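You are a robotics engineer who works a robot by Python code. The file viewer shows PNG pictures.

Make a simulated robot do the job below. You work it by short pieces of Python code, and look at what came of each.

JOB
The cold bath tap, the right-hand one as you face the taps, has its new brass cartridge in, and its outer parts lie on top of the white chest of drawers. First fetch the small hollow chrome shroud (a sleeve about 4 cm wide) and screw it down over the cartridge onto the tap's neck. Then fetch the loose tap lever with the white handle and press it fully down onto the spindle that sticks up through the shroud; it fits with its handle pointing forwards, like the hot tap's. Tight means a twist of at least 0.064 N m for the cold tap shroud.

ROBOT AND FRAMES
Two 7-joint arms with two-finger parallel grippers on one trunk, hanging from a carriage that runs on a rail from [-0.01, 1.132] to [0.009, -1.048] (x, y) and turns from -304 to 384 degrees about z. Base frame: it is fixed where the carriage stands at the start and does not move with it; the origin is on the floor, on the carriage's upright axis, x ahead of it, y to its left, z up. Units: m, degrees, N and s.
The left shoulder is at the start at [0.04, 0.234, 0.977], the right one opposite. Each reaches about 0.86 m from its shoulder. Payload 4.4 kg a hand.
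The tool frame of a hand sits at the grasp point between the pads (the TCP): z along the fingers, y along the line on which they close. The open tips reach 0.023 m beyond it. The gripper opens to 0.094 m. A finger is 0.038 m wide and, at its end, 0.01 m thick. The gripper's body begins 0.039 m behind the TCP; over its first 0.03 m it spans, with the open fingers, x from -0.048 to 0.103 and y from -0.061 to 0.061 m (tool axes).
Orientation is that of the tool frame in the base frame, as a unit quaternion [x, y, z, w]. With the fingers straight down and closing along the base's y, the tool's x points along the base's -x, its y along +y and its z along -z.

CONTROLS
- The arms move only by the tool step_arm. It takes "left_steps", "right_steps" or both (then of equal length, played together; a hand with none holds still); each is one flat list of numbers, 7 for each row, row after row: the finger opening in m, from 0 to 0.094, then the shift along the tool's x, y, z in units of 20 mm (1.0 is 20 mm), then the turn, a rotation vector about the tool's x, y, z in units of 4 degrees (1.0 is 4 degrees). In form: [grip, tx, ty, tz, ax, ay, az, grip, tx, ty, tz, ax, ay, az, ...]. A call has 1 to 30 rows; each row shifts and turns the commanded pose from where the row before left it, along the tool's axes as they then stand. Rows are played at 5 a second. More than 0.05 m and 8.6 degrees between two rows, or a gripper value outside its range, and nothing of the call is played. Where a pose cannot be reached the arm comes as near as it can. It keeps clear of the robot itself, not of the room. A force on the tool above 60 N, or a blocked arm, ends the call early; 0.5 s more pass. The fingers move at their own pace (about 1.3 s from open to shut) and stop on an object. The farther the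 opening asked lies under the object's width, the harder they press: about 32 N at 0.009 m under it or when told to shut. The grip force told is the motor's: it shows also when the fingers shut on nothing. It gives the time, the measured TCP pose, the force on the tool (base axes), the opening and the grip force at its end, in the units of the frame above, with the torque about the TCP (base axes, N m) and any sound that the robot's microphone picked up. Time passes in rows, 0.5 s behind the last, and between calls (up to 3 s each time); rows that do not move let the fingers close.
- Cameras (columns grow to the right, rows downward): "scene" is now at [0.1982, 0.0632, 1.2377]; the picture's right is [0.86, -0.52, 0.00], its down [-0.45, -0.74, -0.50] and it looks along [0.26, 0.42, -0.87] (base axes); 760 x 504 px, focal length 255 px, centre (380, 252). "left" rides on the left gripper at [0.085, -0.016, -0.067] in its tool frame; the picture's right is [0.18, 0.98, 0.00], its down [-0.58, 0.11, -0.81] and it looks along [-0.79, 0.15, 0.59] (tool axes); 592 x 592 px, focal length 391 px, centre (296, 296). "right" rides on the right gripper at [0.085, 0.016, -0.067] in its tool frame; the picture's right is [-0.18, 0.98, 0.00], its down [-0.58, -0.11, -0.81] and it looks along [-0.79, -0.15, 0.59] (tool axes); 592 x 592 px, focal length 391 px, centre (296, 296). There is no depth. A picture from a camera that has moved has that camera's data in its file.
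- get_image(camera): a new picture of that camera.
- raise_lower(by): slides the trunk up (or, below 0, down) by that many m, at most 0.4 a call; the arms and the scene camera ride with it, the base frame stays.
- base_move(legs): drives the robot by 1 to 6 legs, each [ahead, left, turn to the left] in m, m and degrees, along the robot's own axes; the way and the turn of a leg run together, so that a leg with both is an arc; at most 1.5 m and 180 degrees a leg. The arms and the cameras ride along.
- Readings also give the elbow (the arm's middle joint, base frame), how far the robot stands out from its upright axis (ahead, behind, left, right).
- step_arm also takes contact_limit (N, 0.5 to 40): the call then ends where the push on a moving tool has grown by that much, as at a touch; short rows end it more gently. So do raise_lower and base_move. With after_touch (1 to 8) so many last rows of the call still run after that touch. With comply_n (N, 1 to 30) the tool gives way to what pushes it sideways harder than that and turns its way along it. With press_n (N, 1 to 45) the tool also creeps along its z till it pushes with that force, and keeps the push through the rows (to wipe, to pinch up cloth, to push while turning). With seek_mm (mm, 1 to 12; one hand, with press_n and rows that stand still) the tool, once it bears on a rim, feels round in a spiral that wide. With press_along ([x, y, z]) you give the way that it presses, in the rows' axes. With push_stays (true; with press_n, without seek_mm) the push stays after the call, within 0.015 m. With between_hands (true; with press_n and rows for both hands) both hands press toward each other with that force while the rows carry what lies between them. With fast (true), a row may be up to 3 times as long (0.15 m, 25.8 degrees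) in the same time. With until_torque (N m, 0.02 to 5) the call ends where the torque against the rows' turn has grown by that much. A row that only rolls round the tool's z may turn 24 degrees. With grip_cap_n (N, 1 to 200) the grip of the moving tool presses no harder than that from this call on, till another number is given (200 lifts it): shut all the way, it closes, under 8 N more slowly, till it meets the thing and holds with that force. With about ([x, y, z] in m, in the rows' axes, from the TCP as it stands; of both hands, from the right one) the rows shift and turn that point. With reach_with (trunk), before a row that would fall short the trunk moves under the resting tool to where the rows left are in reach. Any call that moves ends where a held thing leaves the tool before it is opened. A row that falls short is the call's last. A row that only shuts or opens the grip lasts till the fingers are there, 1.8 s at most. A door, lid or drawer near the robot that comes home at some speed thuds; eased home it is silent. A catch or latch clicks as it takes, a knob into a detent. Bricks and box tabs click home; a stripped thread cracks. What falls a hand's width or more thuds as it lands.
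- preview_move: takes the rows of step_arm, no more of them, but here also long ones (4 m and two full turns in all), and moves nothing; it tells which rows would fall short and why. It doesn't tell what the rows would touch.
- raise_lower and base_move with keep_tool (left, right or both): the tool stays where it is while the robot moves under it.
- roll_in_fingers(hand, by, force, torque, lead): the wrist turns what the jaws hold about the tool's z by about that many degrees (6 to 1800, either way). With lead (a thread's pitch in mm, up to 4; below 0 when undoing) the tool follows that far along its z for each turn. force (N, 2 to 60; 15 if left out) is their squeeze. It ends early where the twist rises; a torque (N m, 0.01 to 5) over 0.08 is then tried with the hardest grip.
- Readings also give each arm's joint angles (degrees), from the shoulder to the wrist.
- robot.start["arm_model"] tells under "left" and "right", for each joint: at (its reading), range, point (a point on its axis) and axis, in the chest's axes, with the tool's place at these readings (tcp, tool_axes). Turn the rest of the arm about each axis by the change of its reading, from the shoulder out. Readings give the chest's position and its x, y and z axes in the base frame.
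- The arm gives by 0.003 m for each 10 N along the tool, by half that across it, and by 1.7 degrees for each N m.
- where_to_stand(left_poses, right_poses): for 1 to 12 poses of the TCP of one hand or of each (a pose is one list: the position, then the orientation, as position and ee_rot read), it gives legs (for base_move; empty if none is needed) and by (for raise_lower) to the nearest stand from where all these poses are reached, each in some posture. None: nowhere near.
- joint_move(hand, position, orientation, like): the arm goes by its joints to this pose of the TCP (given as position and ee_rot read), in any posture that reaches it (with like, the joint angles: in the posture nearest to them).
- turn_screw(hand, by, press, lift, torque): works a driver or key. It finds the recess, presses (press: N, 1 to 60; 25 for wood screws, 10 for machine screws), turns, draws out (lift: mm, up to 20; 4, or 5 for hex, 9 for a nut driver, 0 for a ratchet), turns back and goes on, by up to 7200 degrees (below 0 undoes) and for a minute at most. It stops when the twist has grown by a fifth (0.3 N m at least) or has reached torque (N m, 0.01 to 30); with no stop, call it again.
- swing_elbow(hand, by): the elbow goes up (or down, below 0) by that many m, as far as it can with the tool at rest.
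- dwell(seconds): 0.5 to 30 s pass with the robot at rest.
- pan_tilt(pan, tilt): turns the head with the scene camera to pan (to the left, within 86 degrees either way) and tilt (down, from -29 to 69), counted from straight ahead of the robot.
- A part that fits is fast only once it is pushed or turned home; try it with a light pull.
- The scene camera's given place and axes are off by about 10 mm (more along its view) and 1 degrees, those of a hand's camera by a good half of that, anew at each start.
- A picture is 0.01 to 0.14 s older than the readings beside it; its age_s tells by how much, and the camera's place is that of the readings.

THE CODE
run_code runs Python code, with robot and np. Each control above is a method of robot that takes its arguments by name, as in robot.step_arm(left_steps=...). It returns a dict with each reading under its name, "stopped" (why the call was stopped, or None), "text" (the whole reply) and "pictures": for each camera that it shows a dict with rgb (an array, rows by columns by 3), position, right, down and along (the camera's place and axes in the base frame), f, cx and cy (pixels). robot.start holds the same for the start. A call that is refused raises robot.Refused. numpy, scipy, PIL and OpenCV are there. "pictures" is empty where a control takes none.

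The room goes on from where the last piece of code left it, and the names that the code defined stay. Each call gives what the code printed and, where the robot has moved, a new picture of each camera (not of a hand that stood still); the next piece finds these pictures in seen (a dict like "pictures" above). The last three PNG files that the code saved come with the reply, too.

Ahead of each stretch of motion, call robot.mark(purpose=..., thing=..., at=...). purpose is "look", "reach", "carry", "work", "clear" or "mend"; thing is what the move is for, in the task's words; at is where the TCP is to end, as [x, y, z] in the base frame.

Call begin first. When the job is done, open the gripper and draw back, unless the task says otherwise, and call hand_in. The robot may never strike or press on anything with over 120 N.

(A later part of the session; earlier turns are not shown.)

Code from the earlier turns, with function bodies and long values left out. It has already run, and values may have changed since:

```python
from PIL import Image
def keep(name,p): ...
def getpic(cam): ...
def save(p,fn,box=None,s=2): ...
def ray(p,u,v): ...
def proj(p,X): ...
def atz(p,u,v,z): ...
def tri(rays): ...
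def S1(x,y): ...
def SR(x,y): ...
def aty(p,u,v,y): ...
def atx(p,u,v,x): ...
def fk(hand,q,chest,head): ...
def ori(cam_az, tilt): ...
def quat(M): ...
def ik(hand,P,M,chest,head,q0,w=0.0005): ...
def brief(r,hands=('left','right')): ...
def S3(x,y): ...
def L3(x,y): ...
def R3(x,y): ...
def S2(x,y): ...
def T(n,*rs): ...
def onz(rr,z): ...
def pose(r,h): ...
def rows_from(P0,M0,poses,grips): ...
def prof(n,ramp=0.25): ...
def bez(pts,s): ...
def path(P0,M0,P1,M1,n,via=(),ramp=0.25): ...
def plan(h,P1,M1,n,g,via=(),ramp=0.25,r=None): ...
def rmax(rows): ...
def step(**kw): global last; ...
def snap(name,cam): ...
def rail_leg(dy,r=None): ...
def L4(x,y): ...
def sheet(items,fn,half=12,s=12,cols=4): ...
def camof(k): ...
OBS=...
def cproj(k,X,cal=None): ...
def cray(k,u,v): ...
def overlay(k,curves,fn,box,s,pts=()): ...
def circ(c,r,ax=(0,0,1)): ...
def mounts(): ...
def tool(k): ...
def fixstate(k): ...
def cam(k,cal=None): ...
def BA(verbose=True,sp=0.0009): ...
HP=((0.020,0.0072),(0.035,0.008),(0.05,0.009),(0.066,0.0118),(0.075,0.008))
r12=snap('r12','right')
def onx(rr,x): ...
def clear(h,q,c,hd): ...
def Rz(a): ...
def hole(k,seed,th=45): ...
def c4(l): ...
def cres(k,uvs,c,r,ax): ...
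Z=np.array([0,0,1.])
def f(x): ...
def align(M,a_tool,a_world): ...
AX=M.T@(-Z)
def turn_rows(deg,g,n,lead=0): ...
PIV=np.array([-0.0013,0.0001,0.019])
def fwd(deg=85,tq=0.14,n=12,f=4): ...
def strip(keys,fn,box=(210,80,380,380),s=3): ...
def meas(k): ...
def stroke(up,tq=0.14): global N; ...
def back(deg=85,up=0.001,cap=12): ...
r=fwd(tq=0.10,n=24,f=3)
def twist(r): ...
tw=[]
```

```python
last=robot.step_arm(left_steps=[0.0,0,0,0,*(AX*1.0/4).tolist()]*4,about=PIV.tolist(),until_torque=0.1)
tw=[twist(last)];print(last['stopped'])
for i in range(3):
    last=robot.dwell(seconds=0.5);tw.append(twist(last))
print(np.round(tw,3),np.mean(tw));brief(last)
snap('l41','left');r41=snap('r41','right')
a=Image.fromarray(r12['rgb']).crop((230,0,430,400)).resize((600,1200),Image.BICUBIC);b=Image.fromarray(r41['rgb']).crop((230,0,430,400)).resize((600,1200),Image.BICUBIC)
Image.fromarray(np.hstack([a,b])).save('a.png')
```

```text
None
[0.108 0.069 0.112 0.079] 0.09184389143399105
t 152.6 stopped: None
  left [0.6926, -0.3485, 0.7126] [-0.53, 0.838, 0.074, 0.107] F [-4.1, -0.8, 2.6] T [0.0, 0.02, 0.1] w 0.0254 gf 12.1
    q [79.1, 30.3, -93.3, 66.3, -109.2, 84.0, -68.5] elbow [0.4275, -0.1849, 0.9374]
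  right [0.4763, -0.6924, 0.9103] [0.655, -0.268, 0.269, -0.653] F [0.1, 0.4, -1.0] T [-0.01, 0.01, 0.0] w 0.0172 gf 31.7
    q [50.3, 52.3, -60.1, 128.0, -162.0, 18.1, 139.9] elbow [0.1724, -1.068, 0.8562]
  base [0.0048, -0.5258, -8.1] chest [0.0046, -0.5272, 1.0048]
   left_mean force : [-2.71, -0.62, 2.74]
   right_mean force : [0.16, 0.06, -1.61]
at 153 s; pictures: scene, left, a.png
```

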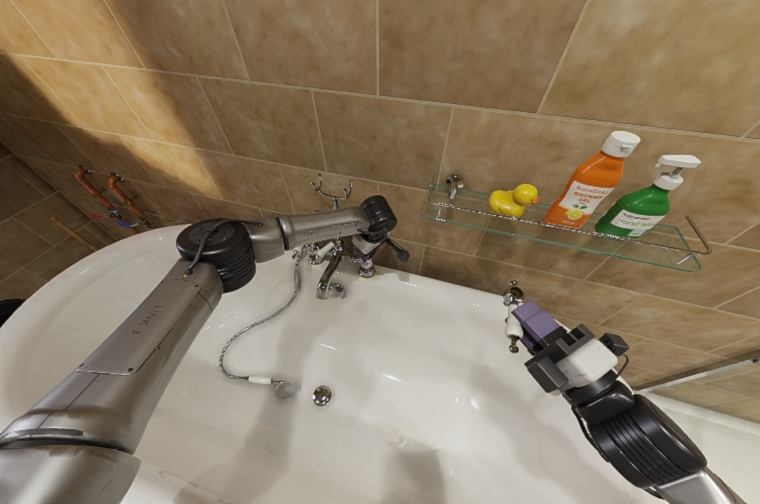

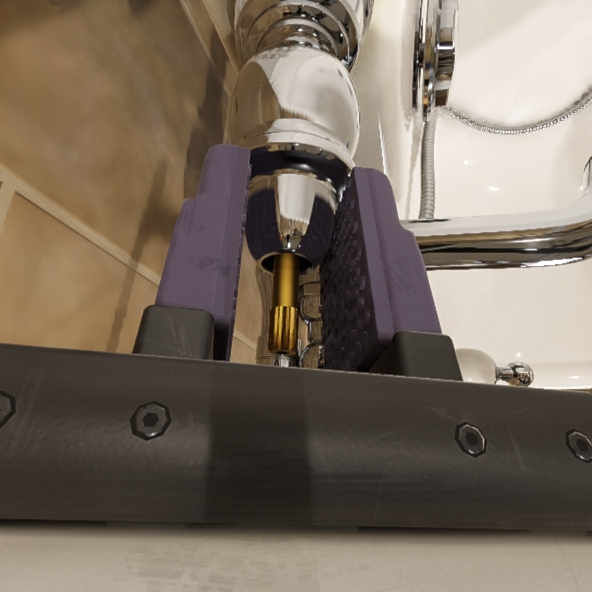

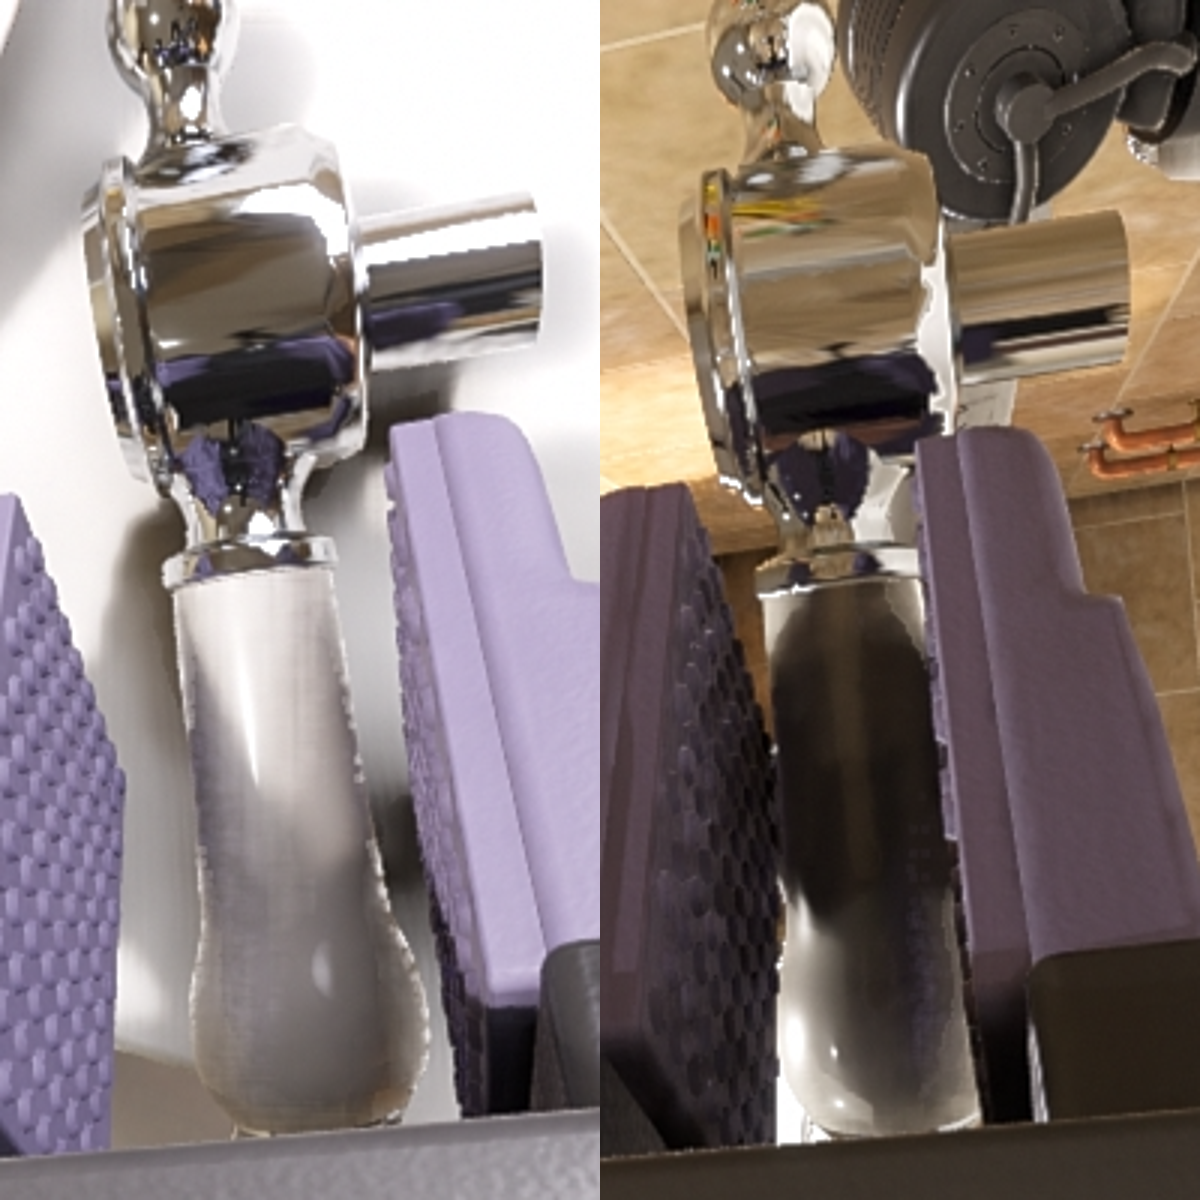

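```python
OBS['tube']['r12']=(230+534/3,269/3);OBS['ball']['r12']=(230+173/3,25/3)
CAL,PT=BA(['tube','ball','hball','spindle tip']);sp=PT['spindle tip']
hh=PT['hball']-PT['ball'];hh/=np.linalg.norm(hh)
hub=PT['ball']+hh*((PT['tube']-PT['ball'])@hh);uu=hub-PT['tube'];LT=np.linalg.norm(uu);uu/=LT
P,M=tool('r12');P=P+CAL['r12'];print('r12: tube',M.T@(PT['tube']-P),'h',M.T@hh,'u',M.T@uu,LT)
Hh=M.T@hh;Uh=M.T@uu
dist=np.linalg.norm(PT['tube']-cam('r12')[0]);dep=(PT['tube']-cam('r12')[0])@cam('r12')[1][:,2]
P,M=tool('r41');o,d=cray('r41',230+521/3,287/3);X=o+d*dep*0.993/(d@cam('r41')[1][:,2]);TUB=M.T@(X-P);print('tube in hand',TUB)
hb=X+M@Uh*LT
overlay('r41',[circ(hb+M@Hh*a,r,M@Hh) for a,r in HP]+[circ(hb+M@Uh*a,r,M@Uh) for a,r in((-LT,0.006),(-0.013,0.006),(0.007,0.0135))],'a.png',(230,0,430,400),3)
# hot lever's direction
hb_=T('hot ball',cray('start_scene',580+410/6,320+482/6),cray('s1',300+422/8,180+922/8),cray('r16',543,125))
print('hot handle azimuth',np.degrees(np.arctan2(*(hb_-PT['hot cap'])[1::-1])),'tap line',np.degrees(np.arctan2(*(PT['hot cap']-sp)[1::-1]))+90)
T('div ball',cray('start_scene',580+548/6,320+605/6),cray('s1',300+532/8,180+855/8),cray('r16',575,98))
P0,M0=pose(last,'left');a0=np.degrees(np.arctan2(M0[1,0],M0[0,0]))%360;print(a0)
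tgtL=np.array([0.585,-0.27,0.815]);ps=[]
for s in prof(20,0.2):
    a=max(0,(s-0.25)/0.75)
    ps.append((bez([P0,P0+[-0.005,-0.012,0.07],P0+[-0.07,-0.02,0.115],tgtL+[0,-0.04,0.005],tgtL],s),Rz((148-a0)*a)@M0))
q=last['left_joint angles']
for P,M in ps[::2]:
    q,e1,e2=ik('left',P,M,last['chest position'],-8.1,q);print(P,q.round(0),clear('left',q,last['chest position'],-8.1))
Ls=[0.045,0,0,0,0,0,0]+rows_from(P0,M0,ps,0.045);print(rmax(Ls));print(robot.preview_move(left_steps=Ls)['text'])
A=np.column_stack([Hh,Uh,np.cross(Hh,Uh)]);hw=Rz(180.5)[:,0]
Mr=np.column_stack([hw,Z,np.cross(hw,Z)])@A.T;Pr=sp+[0,0,0.012]-Mr@TUB;print(Pr,Mr)
q=last['right_joint angles']
for P,M in path(*pose(last,'right'),Pr,Mr,5)+[(Pr-Z*0.035,Mr)]:
    q,e1,e2=ik('right',P,M,last['chest position'],-8.1,q);print(q.round(0),round(e1,4),fk('right',q,last['chest position'],-8.1)[2][3])
```

```text
cost 43.749542031050986 finger [0.0185 0.0009 0.0228]
scene [ 0.0048 -0.0005  0.0056] [-0.2811 -0.3192 -0.4572]
left [0.0012 0.0032 0.0081] [ 0.1326  0.3665 -0.0987]
right [-0.0041  0.0029  0.0128] [ 0.0376 -0.0176  0.3666]
tube [-0.4873  1.0238  0.8337] {'l3': [-0.1, 0.1], 'l4': [-1.2, 0.5], 's3': [0.1, 0.4], 'r10': [-0.2, -0.2], 'r11': [-0.0, -0.4], 'r12': [-0.1, 0.8]}
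ball [-0.524   1.0352  0.8349] {'l3': [0.1, 0.4], 'l4': [-0.6, -0.0], 'l5': [-0.1, -0.0], 's3': [-0.2, 0.6], 'r11': [-0.2, 0.7], 'r12': [0.1, -0.5]}
hball [-0.4744  0.9282  0.8305] {'l4': [-0.0, 0.1], 's3': [0.5, -0.3], 's2': [0.1, 0.8], 'r10': [-0.0, 0.2]}
spindle tip [ 0.6948 -0.3416  0.7318] {'s1': [-0.3, -0.3], 'start_right': [0.5, 0.1], 'l18': [0.4, -0.4], 's16': [-0.5, -0.4], 's17': [-0.4, -0.3], 'l19': [0.0, -0.0], 'l20': [0.1, 0.1], 'l21': [-0.1, -0.0], 'l22': [-0.2, 0.0]}
r12: tube [0.0175 0.03   0.044 ] h [-0.7334  0.0085 -0.6797] u [ 0.0017 -0.9999 -0.0142] 0.02854718738250675
tube in hand [0.0173 0.0287 0.0422]
hot ball [ 0.5919 -0.1739  0.7332] [0.0005 0.0013 0.0011]
hot handle azimuth -173.84410990489732 tap line 180.78851227526215
div ball [ 0.6099 -0.2201  0.7162] [0.0008 0.0014 0.001 ]
244.54085874668536
[ 0.6923 -0.3491  0.7163] [  79.   31.  -93.   67. -109.   84.  -68.] [0.0358 0.0453 0.0728]
[ 0.6885 -0.3523  0.7352] [  81.   31.  -93.   69. -108.   86.  -67.] [0.0376 0.0481 0.0669]
[ 0.6766 -0.3554  0.7623] [  83.   33.  -92.   74. -107.   89.  -65.] [0.0452 0.0584 0.0635]
[ 0.6598 -0.3547  0.7843] [  85.   37.  -92.   82. -107.   90.  -70.] [0.0575 0.0746 0.0659]
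[ 0.6409 -0.3492  0.8005] [  86.   41.  -92.   90. -107.   88.  -82.] [0.0714 0.0906 0.0707]
[ 0.6224 -0.3385  0.8111] [  87.   46.  -92.   97. -107.   85.  -95.] [0.0842 0.1033 0.077 ]
[ 0.6061 -0.3232  0.8166] [  88.   51.  -92.  102. -106.   82. -110.] [0.0949 0.1139 0.0841]
[ 0.5938 -0.3044  0.818 ] [  88.   56.  -92.  105. -104.   78. -127.] [0.1038 0.122  0.0908]
[ 0.5866 -0.2842  0.8167] [  87.   60.  -92.  106. -101.   74. -145.] [0.1115 0.1274 0.0805]
[ 0.585  -0.2722  0.8153] [  87.   62.  -92.  106.  -99.   73. -157.] [0.1067 0.1258 0.0736]
(np.float64(0.0151), np.float64(7.66))
every row is in reach
[ 0.6538 -0.3608  0.773 ] [[ 0.7393 -0.0084  0.6733]
 [-0.6733 -0.0116  0.7393]
 [ 0.0017 -0.9999 -0.0142]]
[  50.   44.  -61.  123. -164.   21.  138.] 0.0 [ 0.2071 -1.0334  0.8294]
[  47.   27.  -61.  111. -164.   22.  128.] 0.0 [ 0.2518 -0.947   0.7809]
[  46.   12.  -61.   94. -164.   19.  120.] 0.0 [ 0.2803 -0.8561  0.7588]
[  49.   -2.  -63.   72. -164.   10.  115.] 0.0 [ 0.3036 -0.7637  0.7688]
[  52.  -10.  -64.   56. -164.    3.  115.] 0.0 [ 0.3146 -0.7124  0.7894]
[  50.  -12.  -65.   51. -164.   -3.  114.] 0.0 [ 0.3079 -0.7019  0.7829]
at 153 s; pictures: scene, a.png
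```

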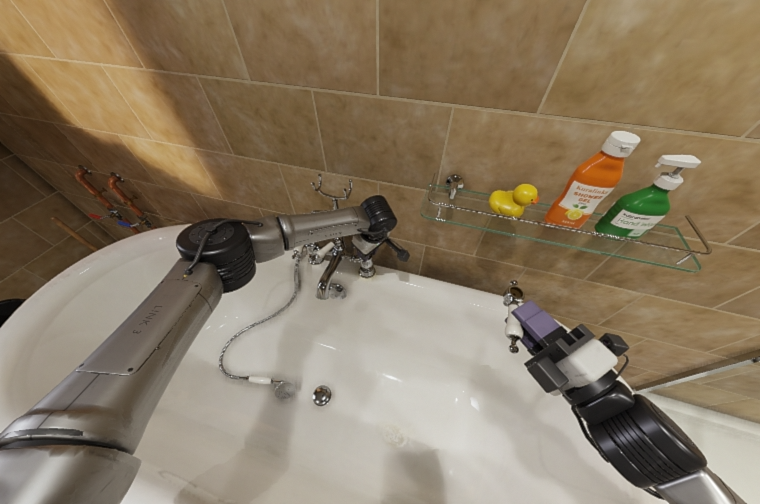

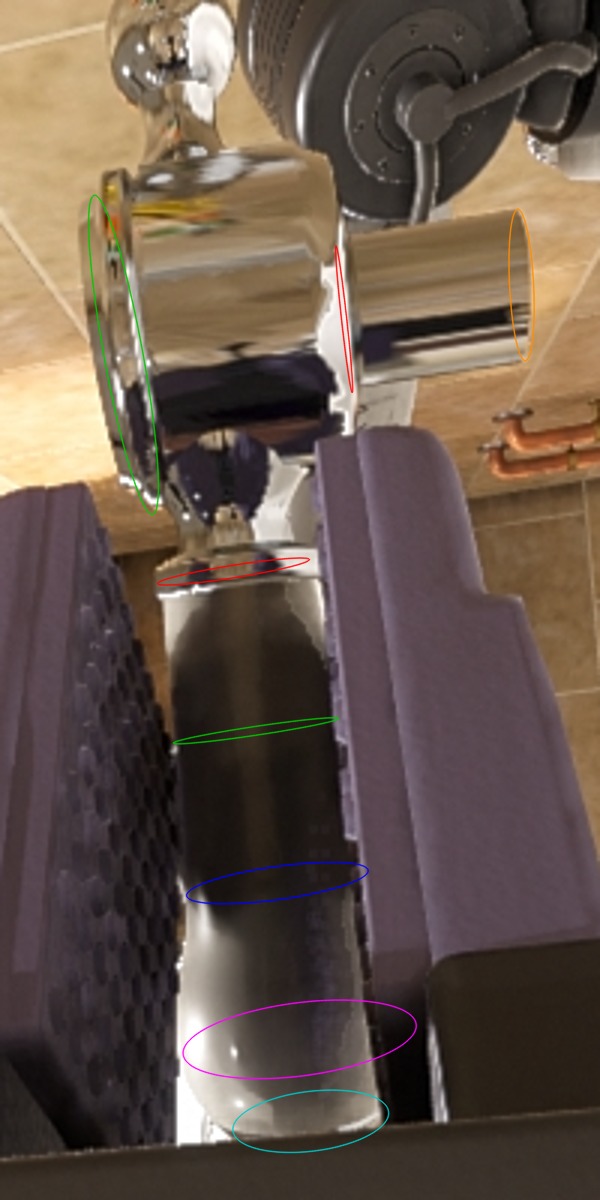

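```python
robot.mark(purpose="clear",thing="chrome shroud",at=tgtL.tolist())
r=step(left_steps=Ls,grip_cap_n=200)
l42=snap('l42','left')
overlay('l42',[circ(sp-Z*0.0245,0.008)],'a.png',(150,130,450,380),4,pts=[sp,sp+Z*0.012])
P0,M0=pose(last,'right')
ps=path(P0,M0,Pr+Z*0.004,Mr,16,via=[Pr+[-0.04,-0.08,0.05],Pr+[-0.004,-0.008,0.025]])
Rs=rows_from(P0,M0,ps,0.0);print(rmax(Rs))
print(robot.preview_move(right_steps=rows_from(P0,M0,ps+[(Pr-Z*z,Mr) for z in(0.01,0.02,0.03,0.04)],0.0))['text'])
```

```text
t 158.1 stopped: None
  left [0.583, -0.2702, 0.814] [0.272, 0.953, -0.03, 0.128] F [0.4, 0.4, 0.2] T [0.01, -0.01, -0.02] w 0.0453 gf 0.0
    q [86.1, 62.2, -90.5, 105.9, -98.9, 72.7, -159.2] elbow [0.3202, -0.0148, 0.9885]
  base [0.0048, -0.5258, -8.1] chest [0.0049, -0.5272, 1.0048]
   left joints allow a turn about the tool's z of : [10.0, -330.0]
(np.float64(0.0545), np.float64(0.19))
every row is in reach
at 158 s; pictures: scene, left, a.png
```

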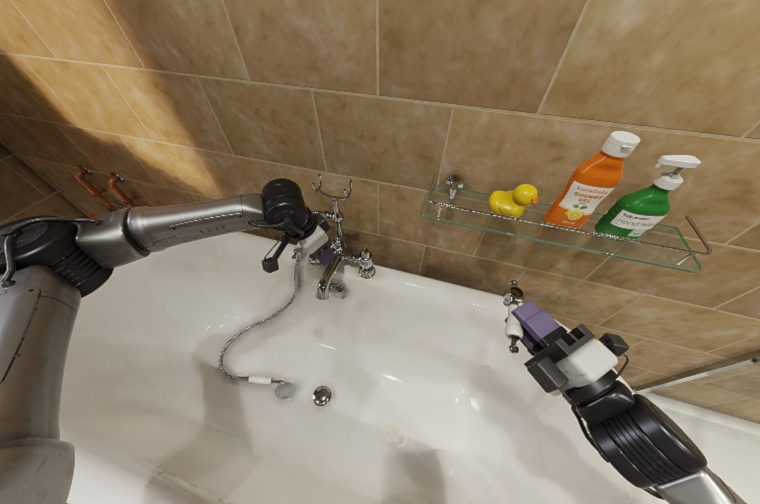

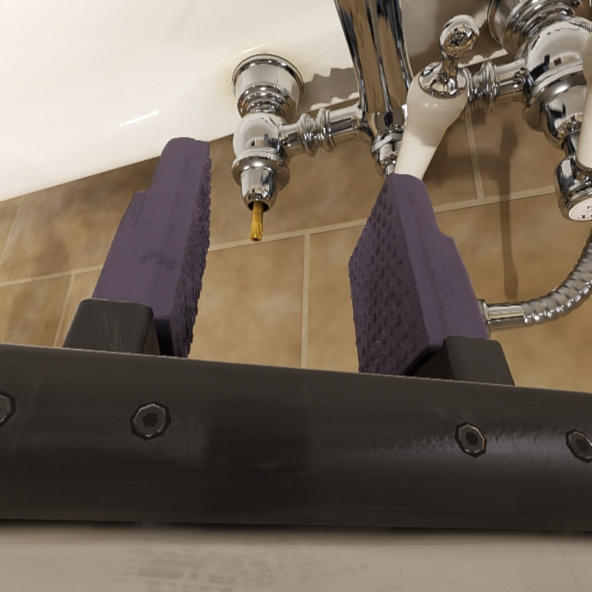

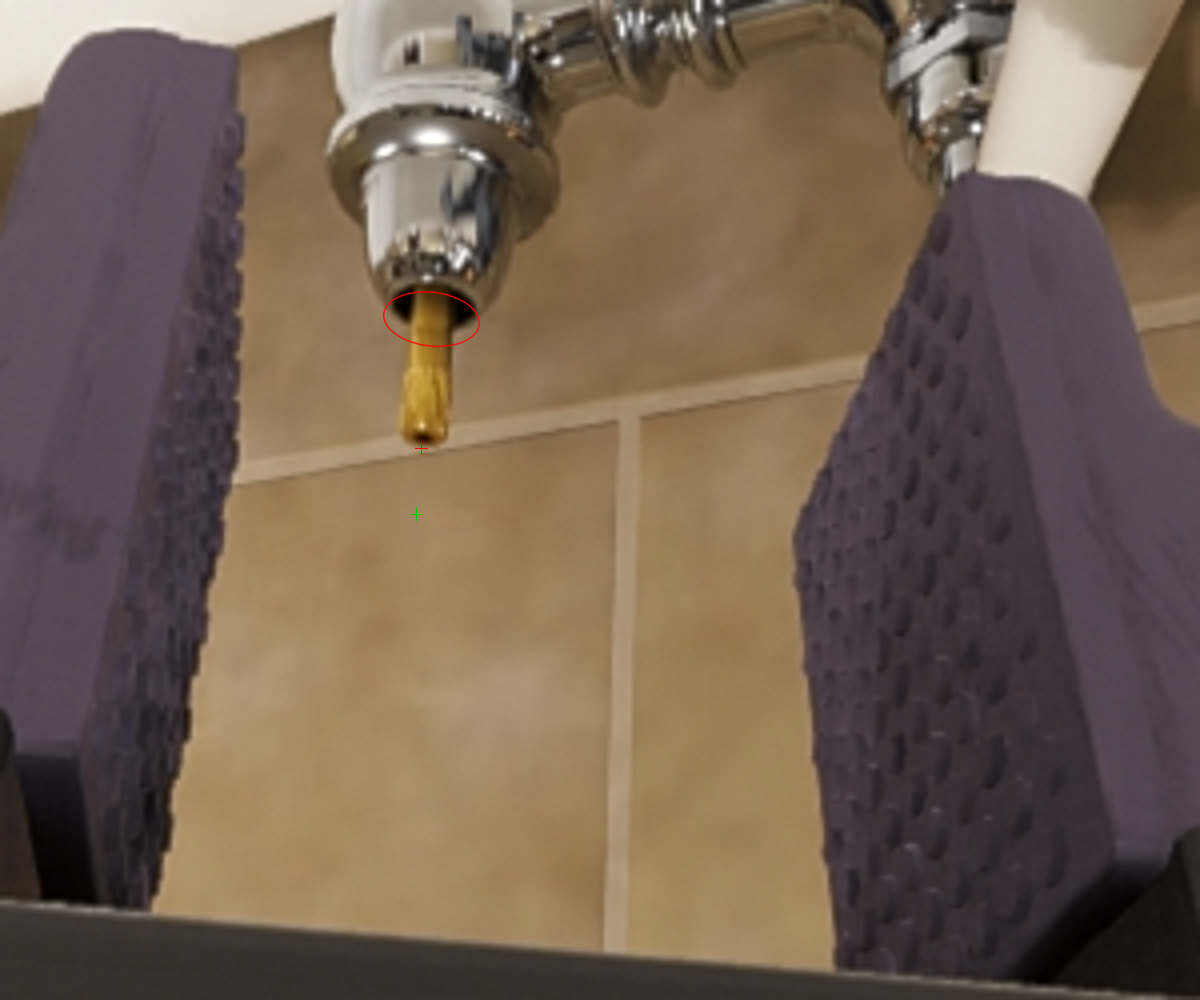

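```python
hw=Rz(182)[:,0]
Mr=np.column_stack([hw,Z,np.cross(hw,Z)])@A.T;Pr=sp+[0,0,0.012]-Mr@TUB
robot.mark(purpose="carry",thing="tap lever with the white handle",at=(Pr-Z*0.039).tolist())
Rs=plan('right',Pr,Mr,20,0.0,via=[Pr+[-0.06,-0.11,0.055],Pr+[-0.004,-0.008,0.025]]);print(rmax(Rs))
r=step(right_steps=Rs)
l43=snap('l43','left');r43=snap('r43','right')
P,M=tool('r43');tb=P+M@TUB;print(tb-sp,M@Uh,M@Hh)
overlay('l43',[[sp-Z*0.03,sp+Z*0.06]],'a.png',(200,180,320,340),7,pts=[sp,tb])
overlay('r43',[[sp-Z*0.03,sp+Z*0.06]],'b.png',(330,0,592,200),5,pts=[sp,tb])
```

```text
(np.float64(0.0411), np.float64(0.24))
t 162.5 stopped: None
  right [0.6542, -0.3625, 0.7724] [0.666, -0.249, 0.247, -0.659] F [-0.1, 0.5, -1.2] T [-0.05, 0.06, 0.04] w 0.0172 gf 32.4
    q [52.1, -9.4, -65.2, 56.5, -135.2, 1.7, 87.6] elbow [0.3167, -0.7175, 0.7911]
  base [0.0048, -0.5258, -8.1] chest [0.0048, -0.5272, 1.0048]
   right joints allow a turn about the tool's z of : [130.0, -290.0]
[-0.0019 -0.0019  0.0114] [-0.0018 -0.0015  1.    ] [-0.9995 -0.0325 -0.0018]
at 162 s; pictures: scene, right, a.png, b.png
```

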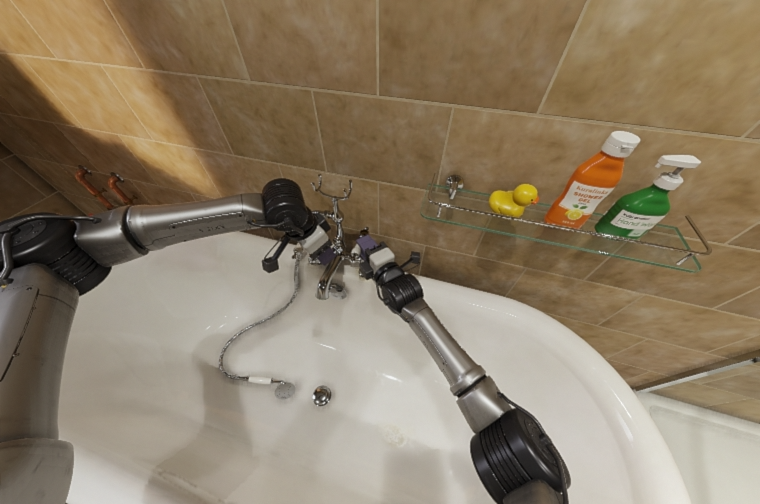

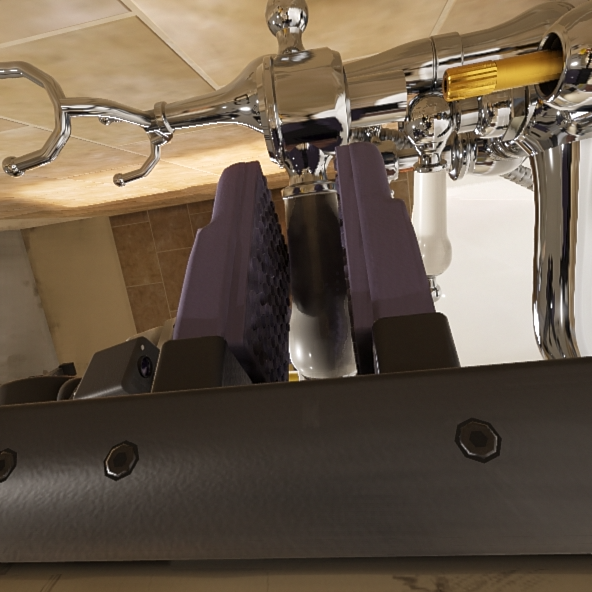

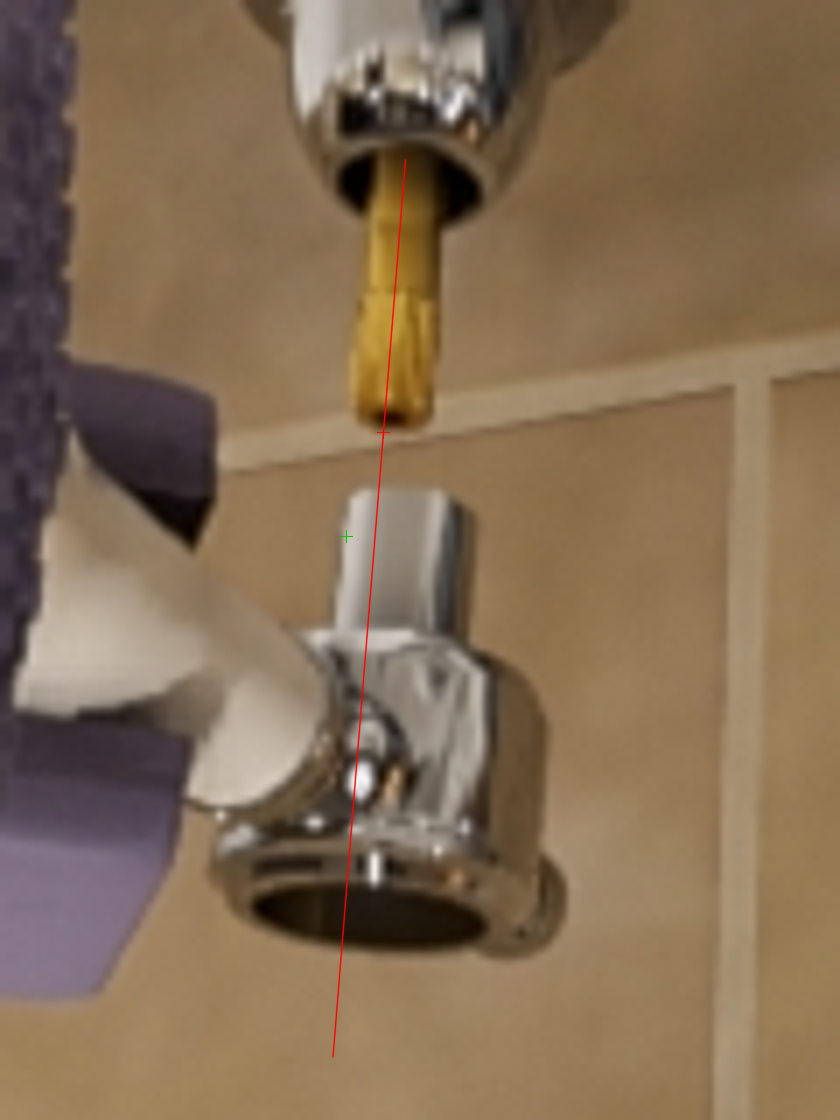

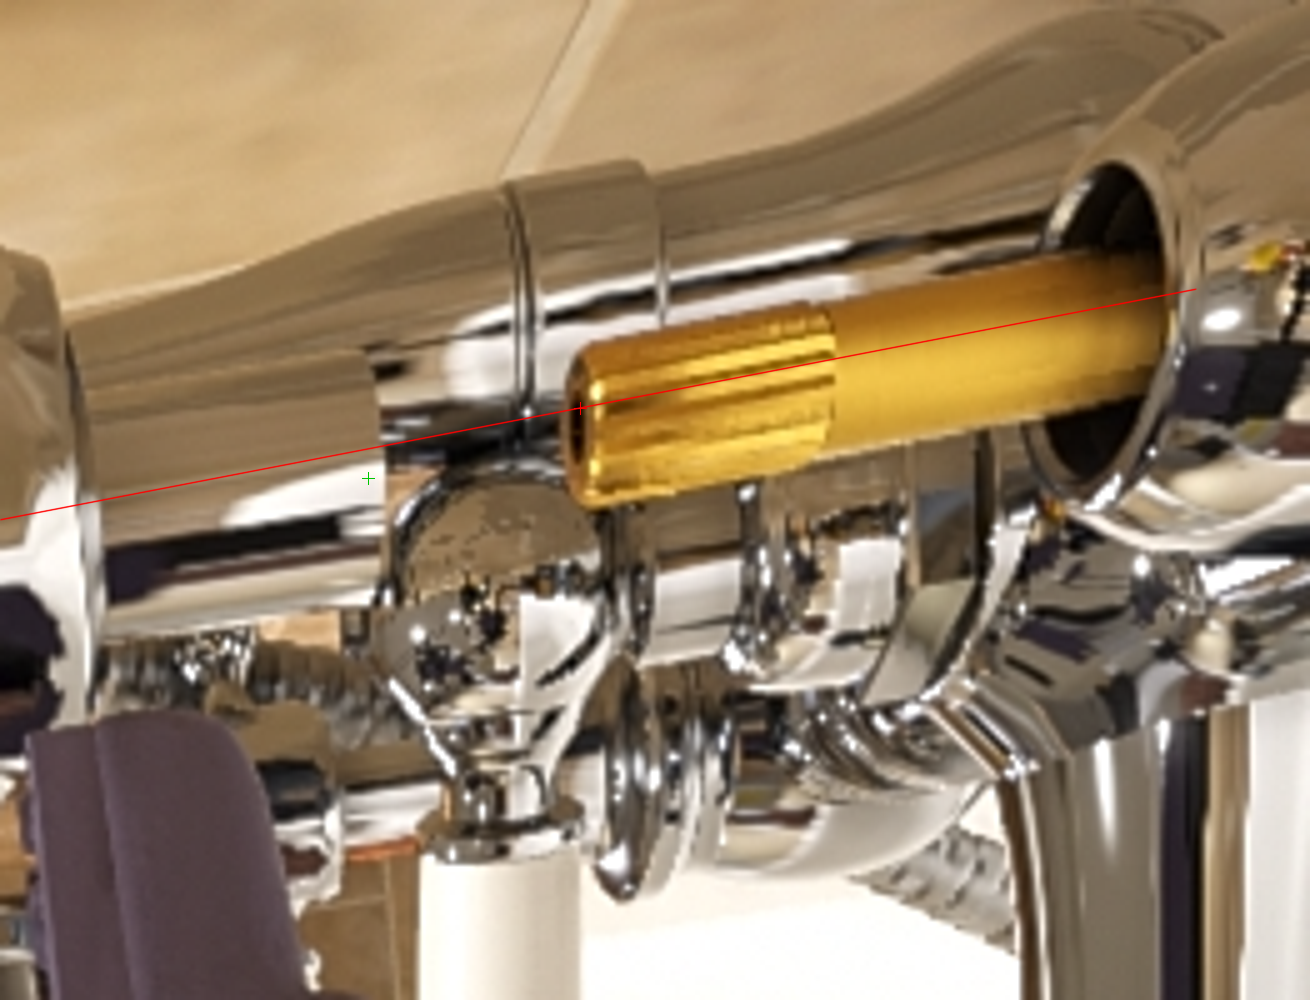

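```python
def LL(k,x,y): return cray(k,200+x/7,180+y/7)
def RR(k,x,y): return cray(k,330+x/5,y/5)
a=T('tip',LL('l43',391,416),RR('r43',580,427))
a2=T('shroud hole',LL('l43',409,185),RR('r43',1100,327))
b=T('tube',LL('l43',410,520),RR('r43',368,478))
c=T('hub top',LL('l43',371,914),cray('r43',265.5,115))
print(b-a,c-b,a-a2)
P,M=tool('r43');print('tube in hand',M.T@(b-P),TUB)
ut=(c-b)/np.linalg.norm(c-b)
P0,M0=pose(last,'right');TUB2=M.T@(b-P)
U2=M.T@(ut+Z)/np.linalg.norm(ut+Z) if np.degrees(np.arccos(ut[2]))<1.5 else M.T@ut
dR=align(M,U2,Z)@M.T;M1=dR@M0;print('tilt',np.degrees(np.arccos(ut[2])))
d=a+Z*0.003-b;P1=P0+M0@TUB2+d-M1@TUB2;print(d)
assert np.linalg.norm(d)<0.012 and ut[2]>0.997
r=step(right_steps=plan('right',P1,M1,4,0.0,via=[P0+(P1-P0)*[1,1,0.4]]))
l44=snap('l44','left');r44=snap('r44','right')
def vline(k,uv,dist):
    o,d=cray(k,*uv);X=o+d*dist;return [X-Z*0.03,X+Z*0.06]
overlay('l44',[vline('l44',(200+391/7,180+416/7),0.25)],'a.png',(200,180,320,340),7)
save(r44,'b.png',(330,0,592,200),5)
```

```text
tip [ 0.6939 -0.3403  0.7312] [0.0004 0.0004]
shroud hole [ 0.694  -0.3405  0.7057] [0.0002 0.0002]
tube [ 0.6941 -0.3377  0.7421] [0.0002 0.0002]
hub top [ 0.6954 -0.3394  0.7801] [0.001 0.001]
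[0.0002 0.0026 0.0108] [ 0.0013 -0.0017  0.038 ] [-0.0001  0.0002  0.0255]
tube in hand [0.0144 0.0297 0.0473] [0.0173 0.0287 0.0422]
tilt 3.159313151635633
[-0.0002 -0.0026 -0.0078]
t 163.7 stopped: None
  right [0.653, -0.363, 0.7639] [0.679, -0.232, 0.264, -0.644] F [-0.3, 0.3, -1.8] T [-0.02, 0.08, -0.02] w 0.0172 gf 32.2
    q [52.1, -9.4, -65.9, 55.8, -136.4, 1.6, 85.7] elbow [0.3167, -0.7175, 0.7911]
  base [0.0048, -0.5258, -8.1] chest [0.0049, -0.5273, 1.0048]
   right joints allow a turn about the tool's z of : [130.0, -280.0]
at 164 s; pictures: scene, right, a.png, b.png
```

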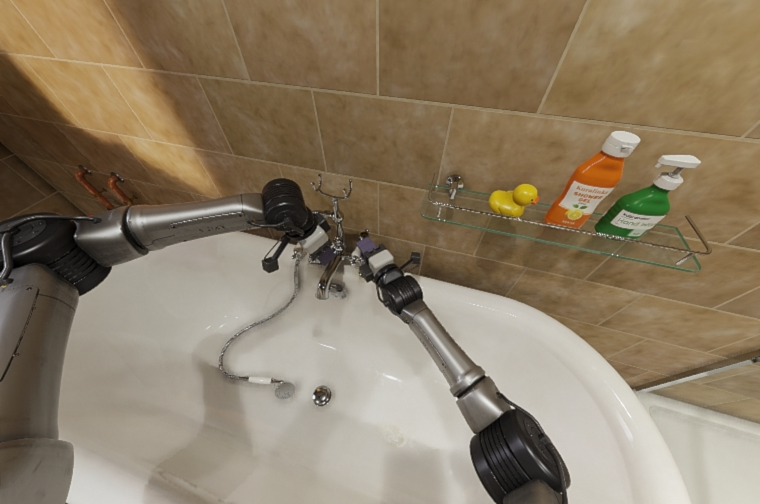

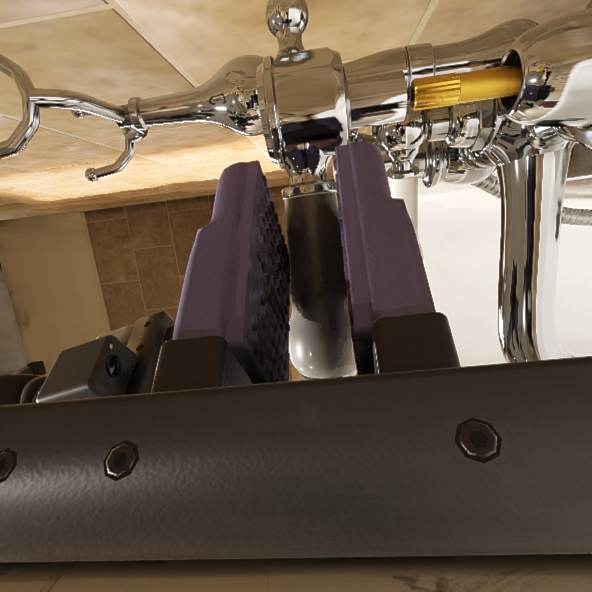

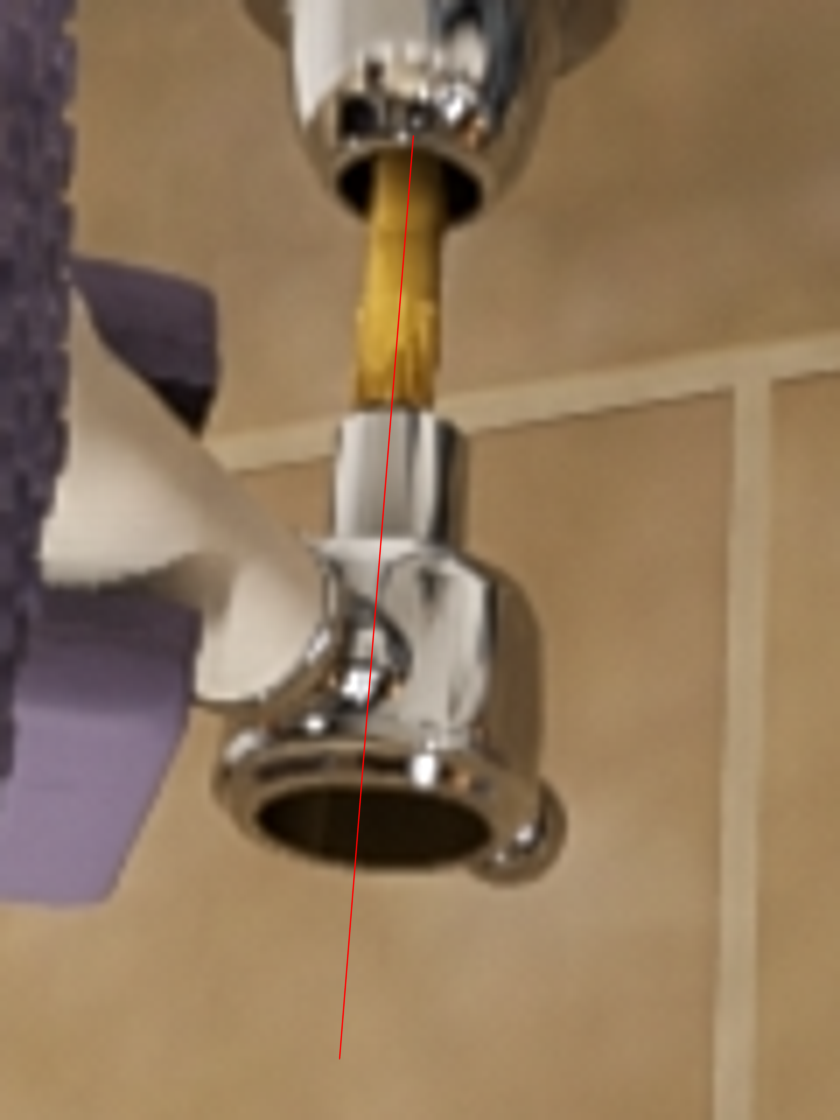

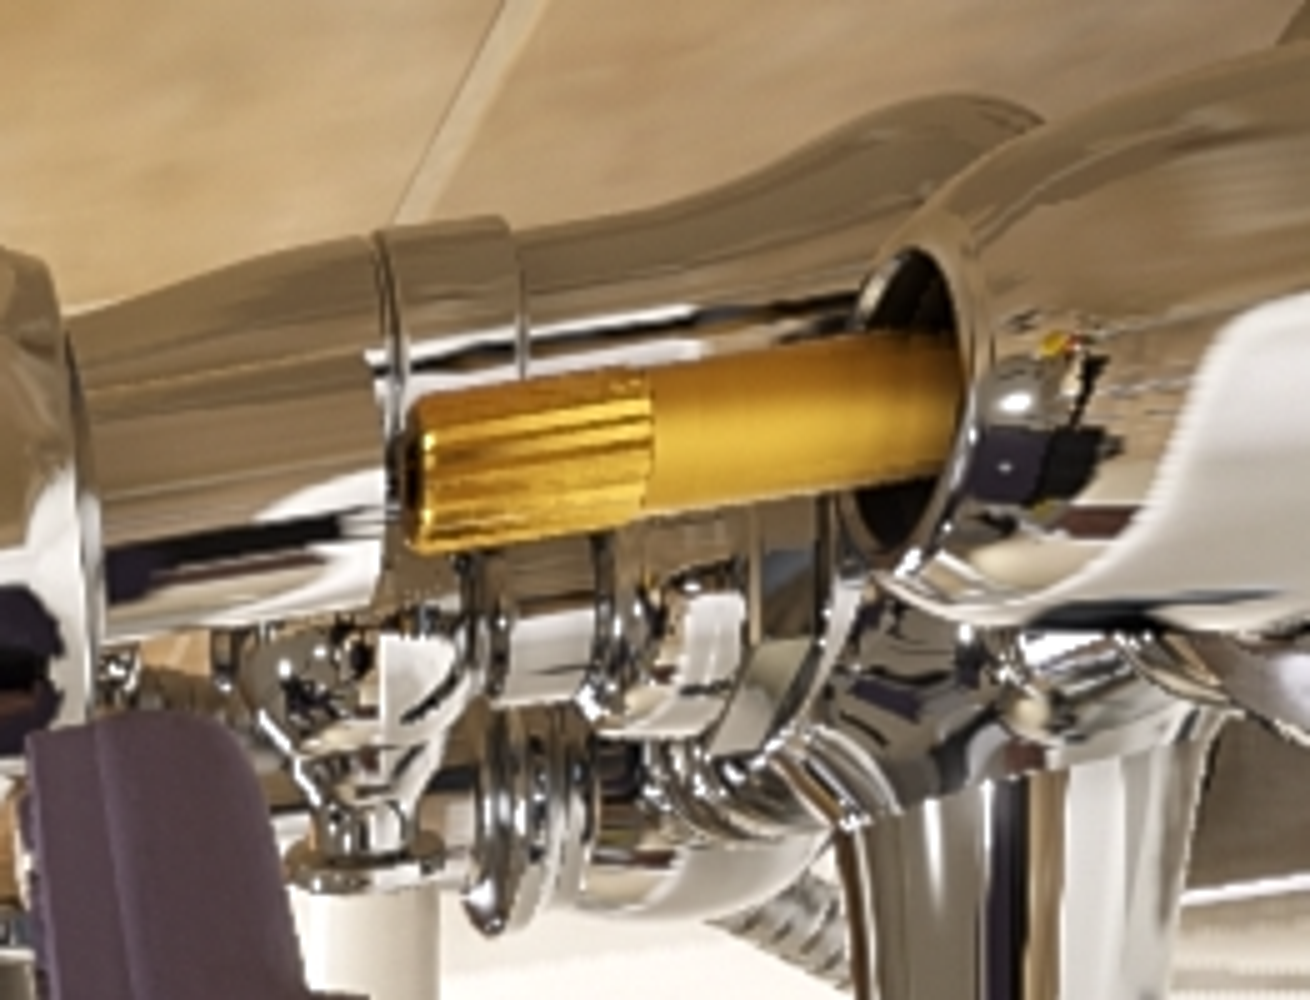

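```python
a=T('tip',LL('l44',391,416),RR('r44',412,474));b=T('tube',LL('l44',402,440),RR('r44',368,478));d=(a-b)*[1,1,0];print(a-b)
P0,M0=pose(last,'right');Z44=P0[2]
zs=[0.0003,.0012,.0024,.0036,.005,.007,.009,.011,.013,.015,.017,.019,.021,.023,.025,.027,.029,.031]
robot.mark(purpose="work",thing="tap lever with the white handle",at=(P0+d-Z*0.03).tolist())
r=step(right_steps=rows_from(P0,M0,[(P0+d-Z*z,M0) for z in zs],0.0),contact_limit=5)
l45=snap('l45','left');r45=snap('r45','right')
overlay('l45',[vline('l45',(200+391/7,180+416/7),0.25)],'a.png',(200,170,320,330),7)
save(r45,'b.png',(230,0,530,230),4)
```

```text
tip [ 0.6936 -0.3401  0.7317] [0.0006 0.0006]
tube [ 0.694  -0.3391  0.734 ] [0.0004 0.0004]
[-0.0004 -0.001  -0.0023]
t 165.7 stopped: stopped in row 7 (right hand): the force on the tool changed by as much as was asked; the commanded pose now lies on the row's line, as far along as the tool got
  right [0.6535, -0.3646, 0.7612] [0.676, -0.231, 0.263, -0.648] F [0.4, 0.2, 0.1] T [0.01, -0.02, 0.0] w 0.0172 gf 31.9
    q [52.1, -9.2, -66.5, 55.6, -135.6, 0.8, 85.5] elbow [0.3164, -0.715, 0.7897]
  base [0.0048, -0.5258, -8.1] chest [0.0051, -0.5273, 1.0048]
   right joints allow a turn about the tool's z of : [140.0, -280.0]
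   stopped in row 7 (right hand) : the force on the tool changed by as much as was asked; the commanded pose now lies on the row's line, as far along as the tool got
at 166 s; pictures: scene, a.png, b.png
```

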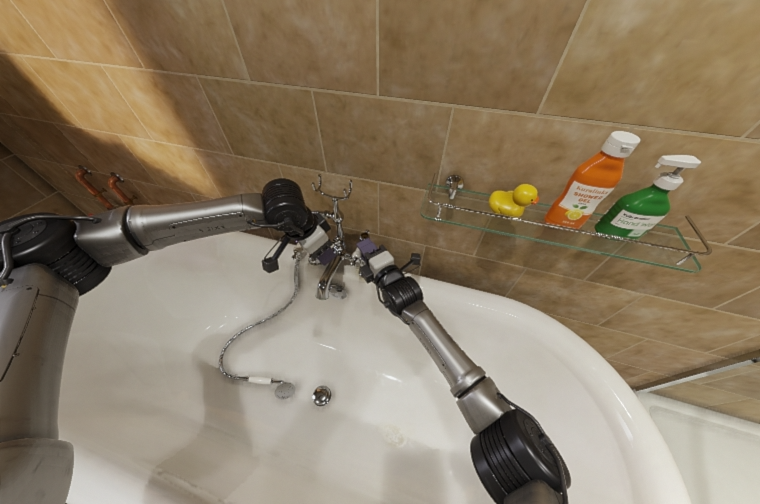

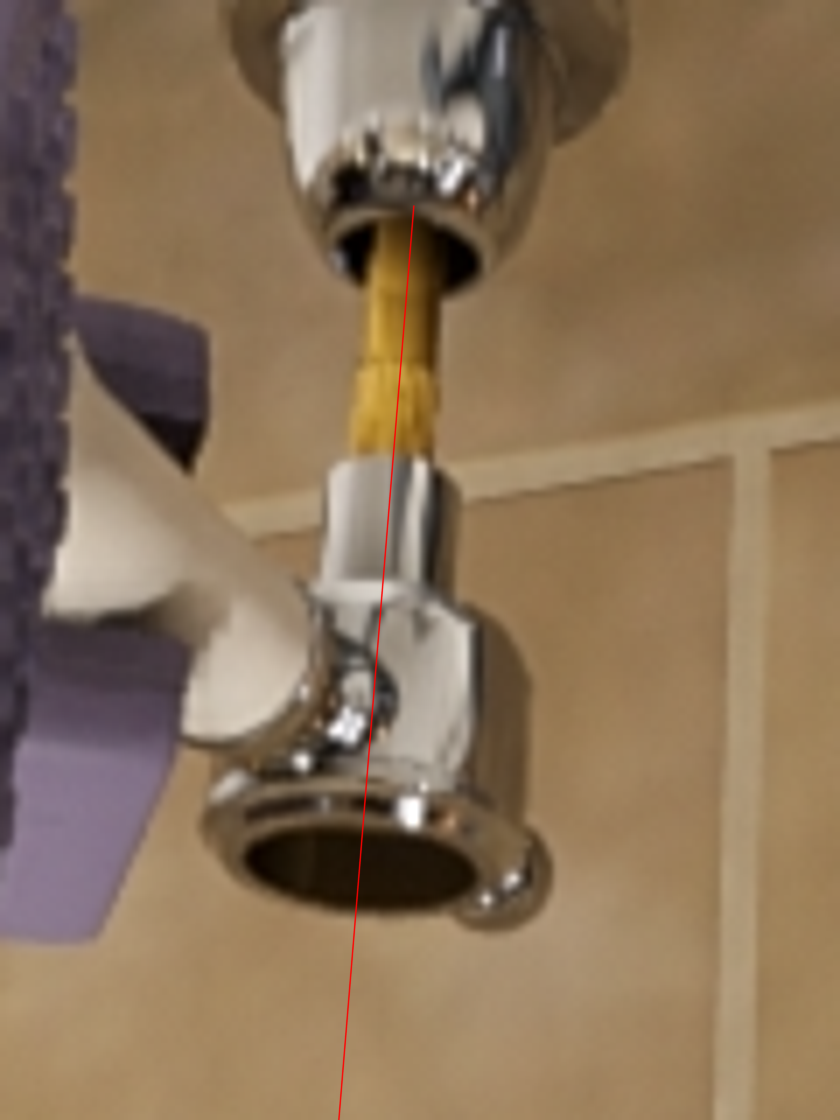

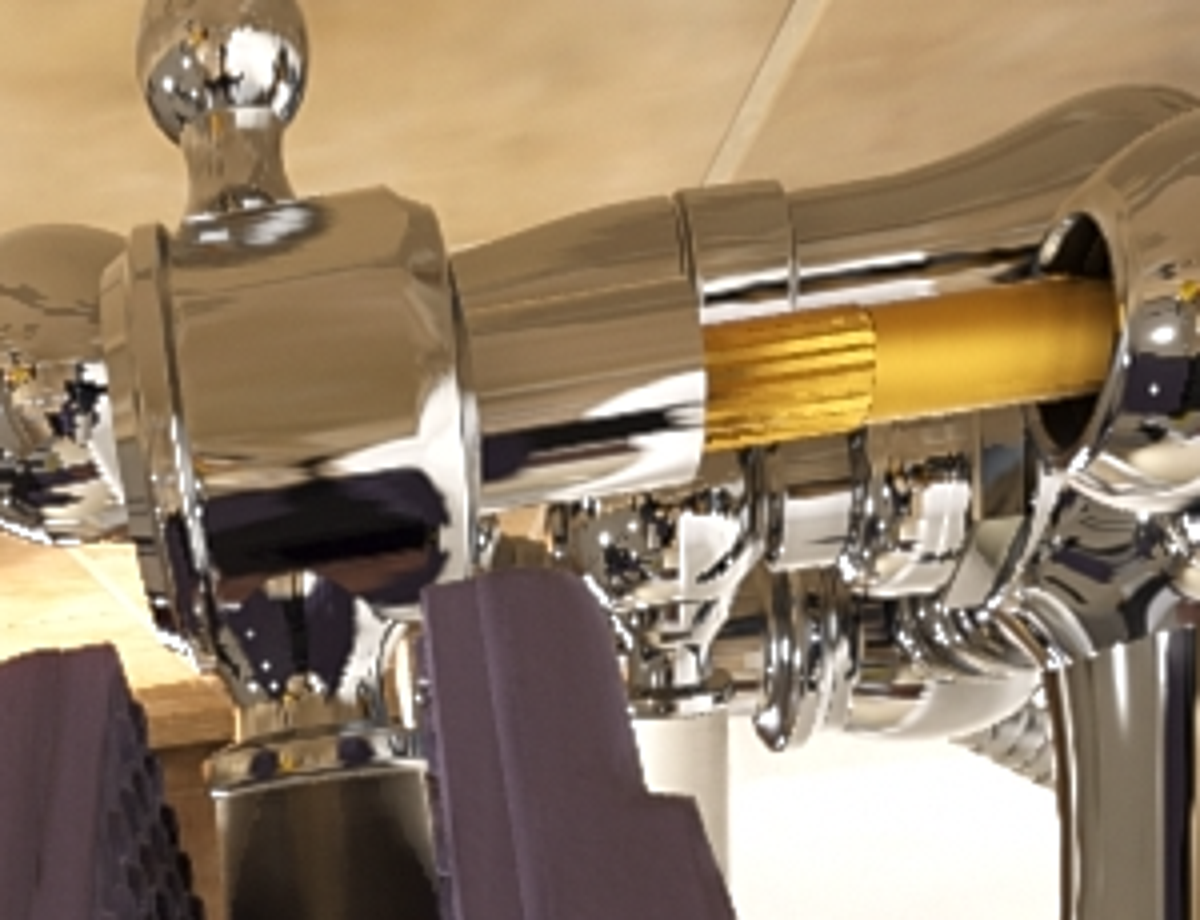

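```python
P0,M0=pose(last,'right');DN=(M0.T@(-Z))
t=(M0.T@(Rz(175)[:,0]*0.0006)/0.02).tolist()
r=step(right_steps=[0.0]+t+[0,0,0]+[0.0]*7*5,press_n=8,press_along=DN.tolist())
l46=snap('l46','left');r46=snap('r46','right')
overlay('l46',[vline('l46',(200+391/7,180+416/7),0.25)],'a.png',(200,170,320,330),7)
save(r46,'b.png',(230,0,530,230),4)
```

```text
t 167.2 stopped: None
  right [0.6524, -0.3654, 0.7442] [0.676, -0.231, 0.263, -0.648] F [0.6, 0.2, -0.9] T [-0.02, 0.04, 0.0] w 0.0172 gf 32.2
    q [52.4, -9.4, -69.3, 53.2, -134.2, -2.3, 85.9] elbow [0.3177, -0.7151, 0.7945]
  base [0.0048, -0.5258, -8.1] chest [0.0049, -0.5272, 1.0048]
   left_mean force : [0.0, 0.07, -0.08]
   right_mean force : [0.35, -0.27, -1.29]
   right joints allow a turn about the tool's z of : [110.0, -280.0]
at 167 s; pictures: scene, right, a.png, b.png
```

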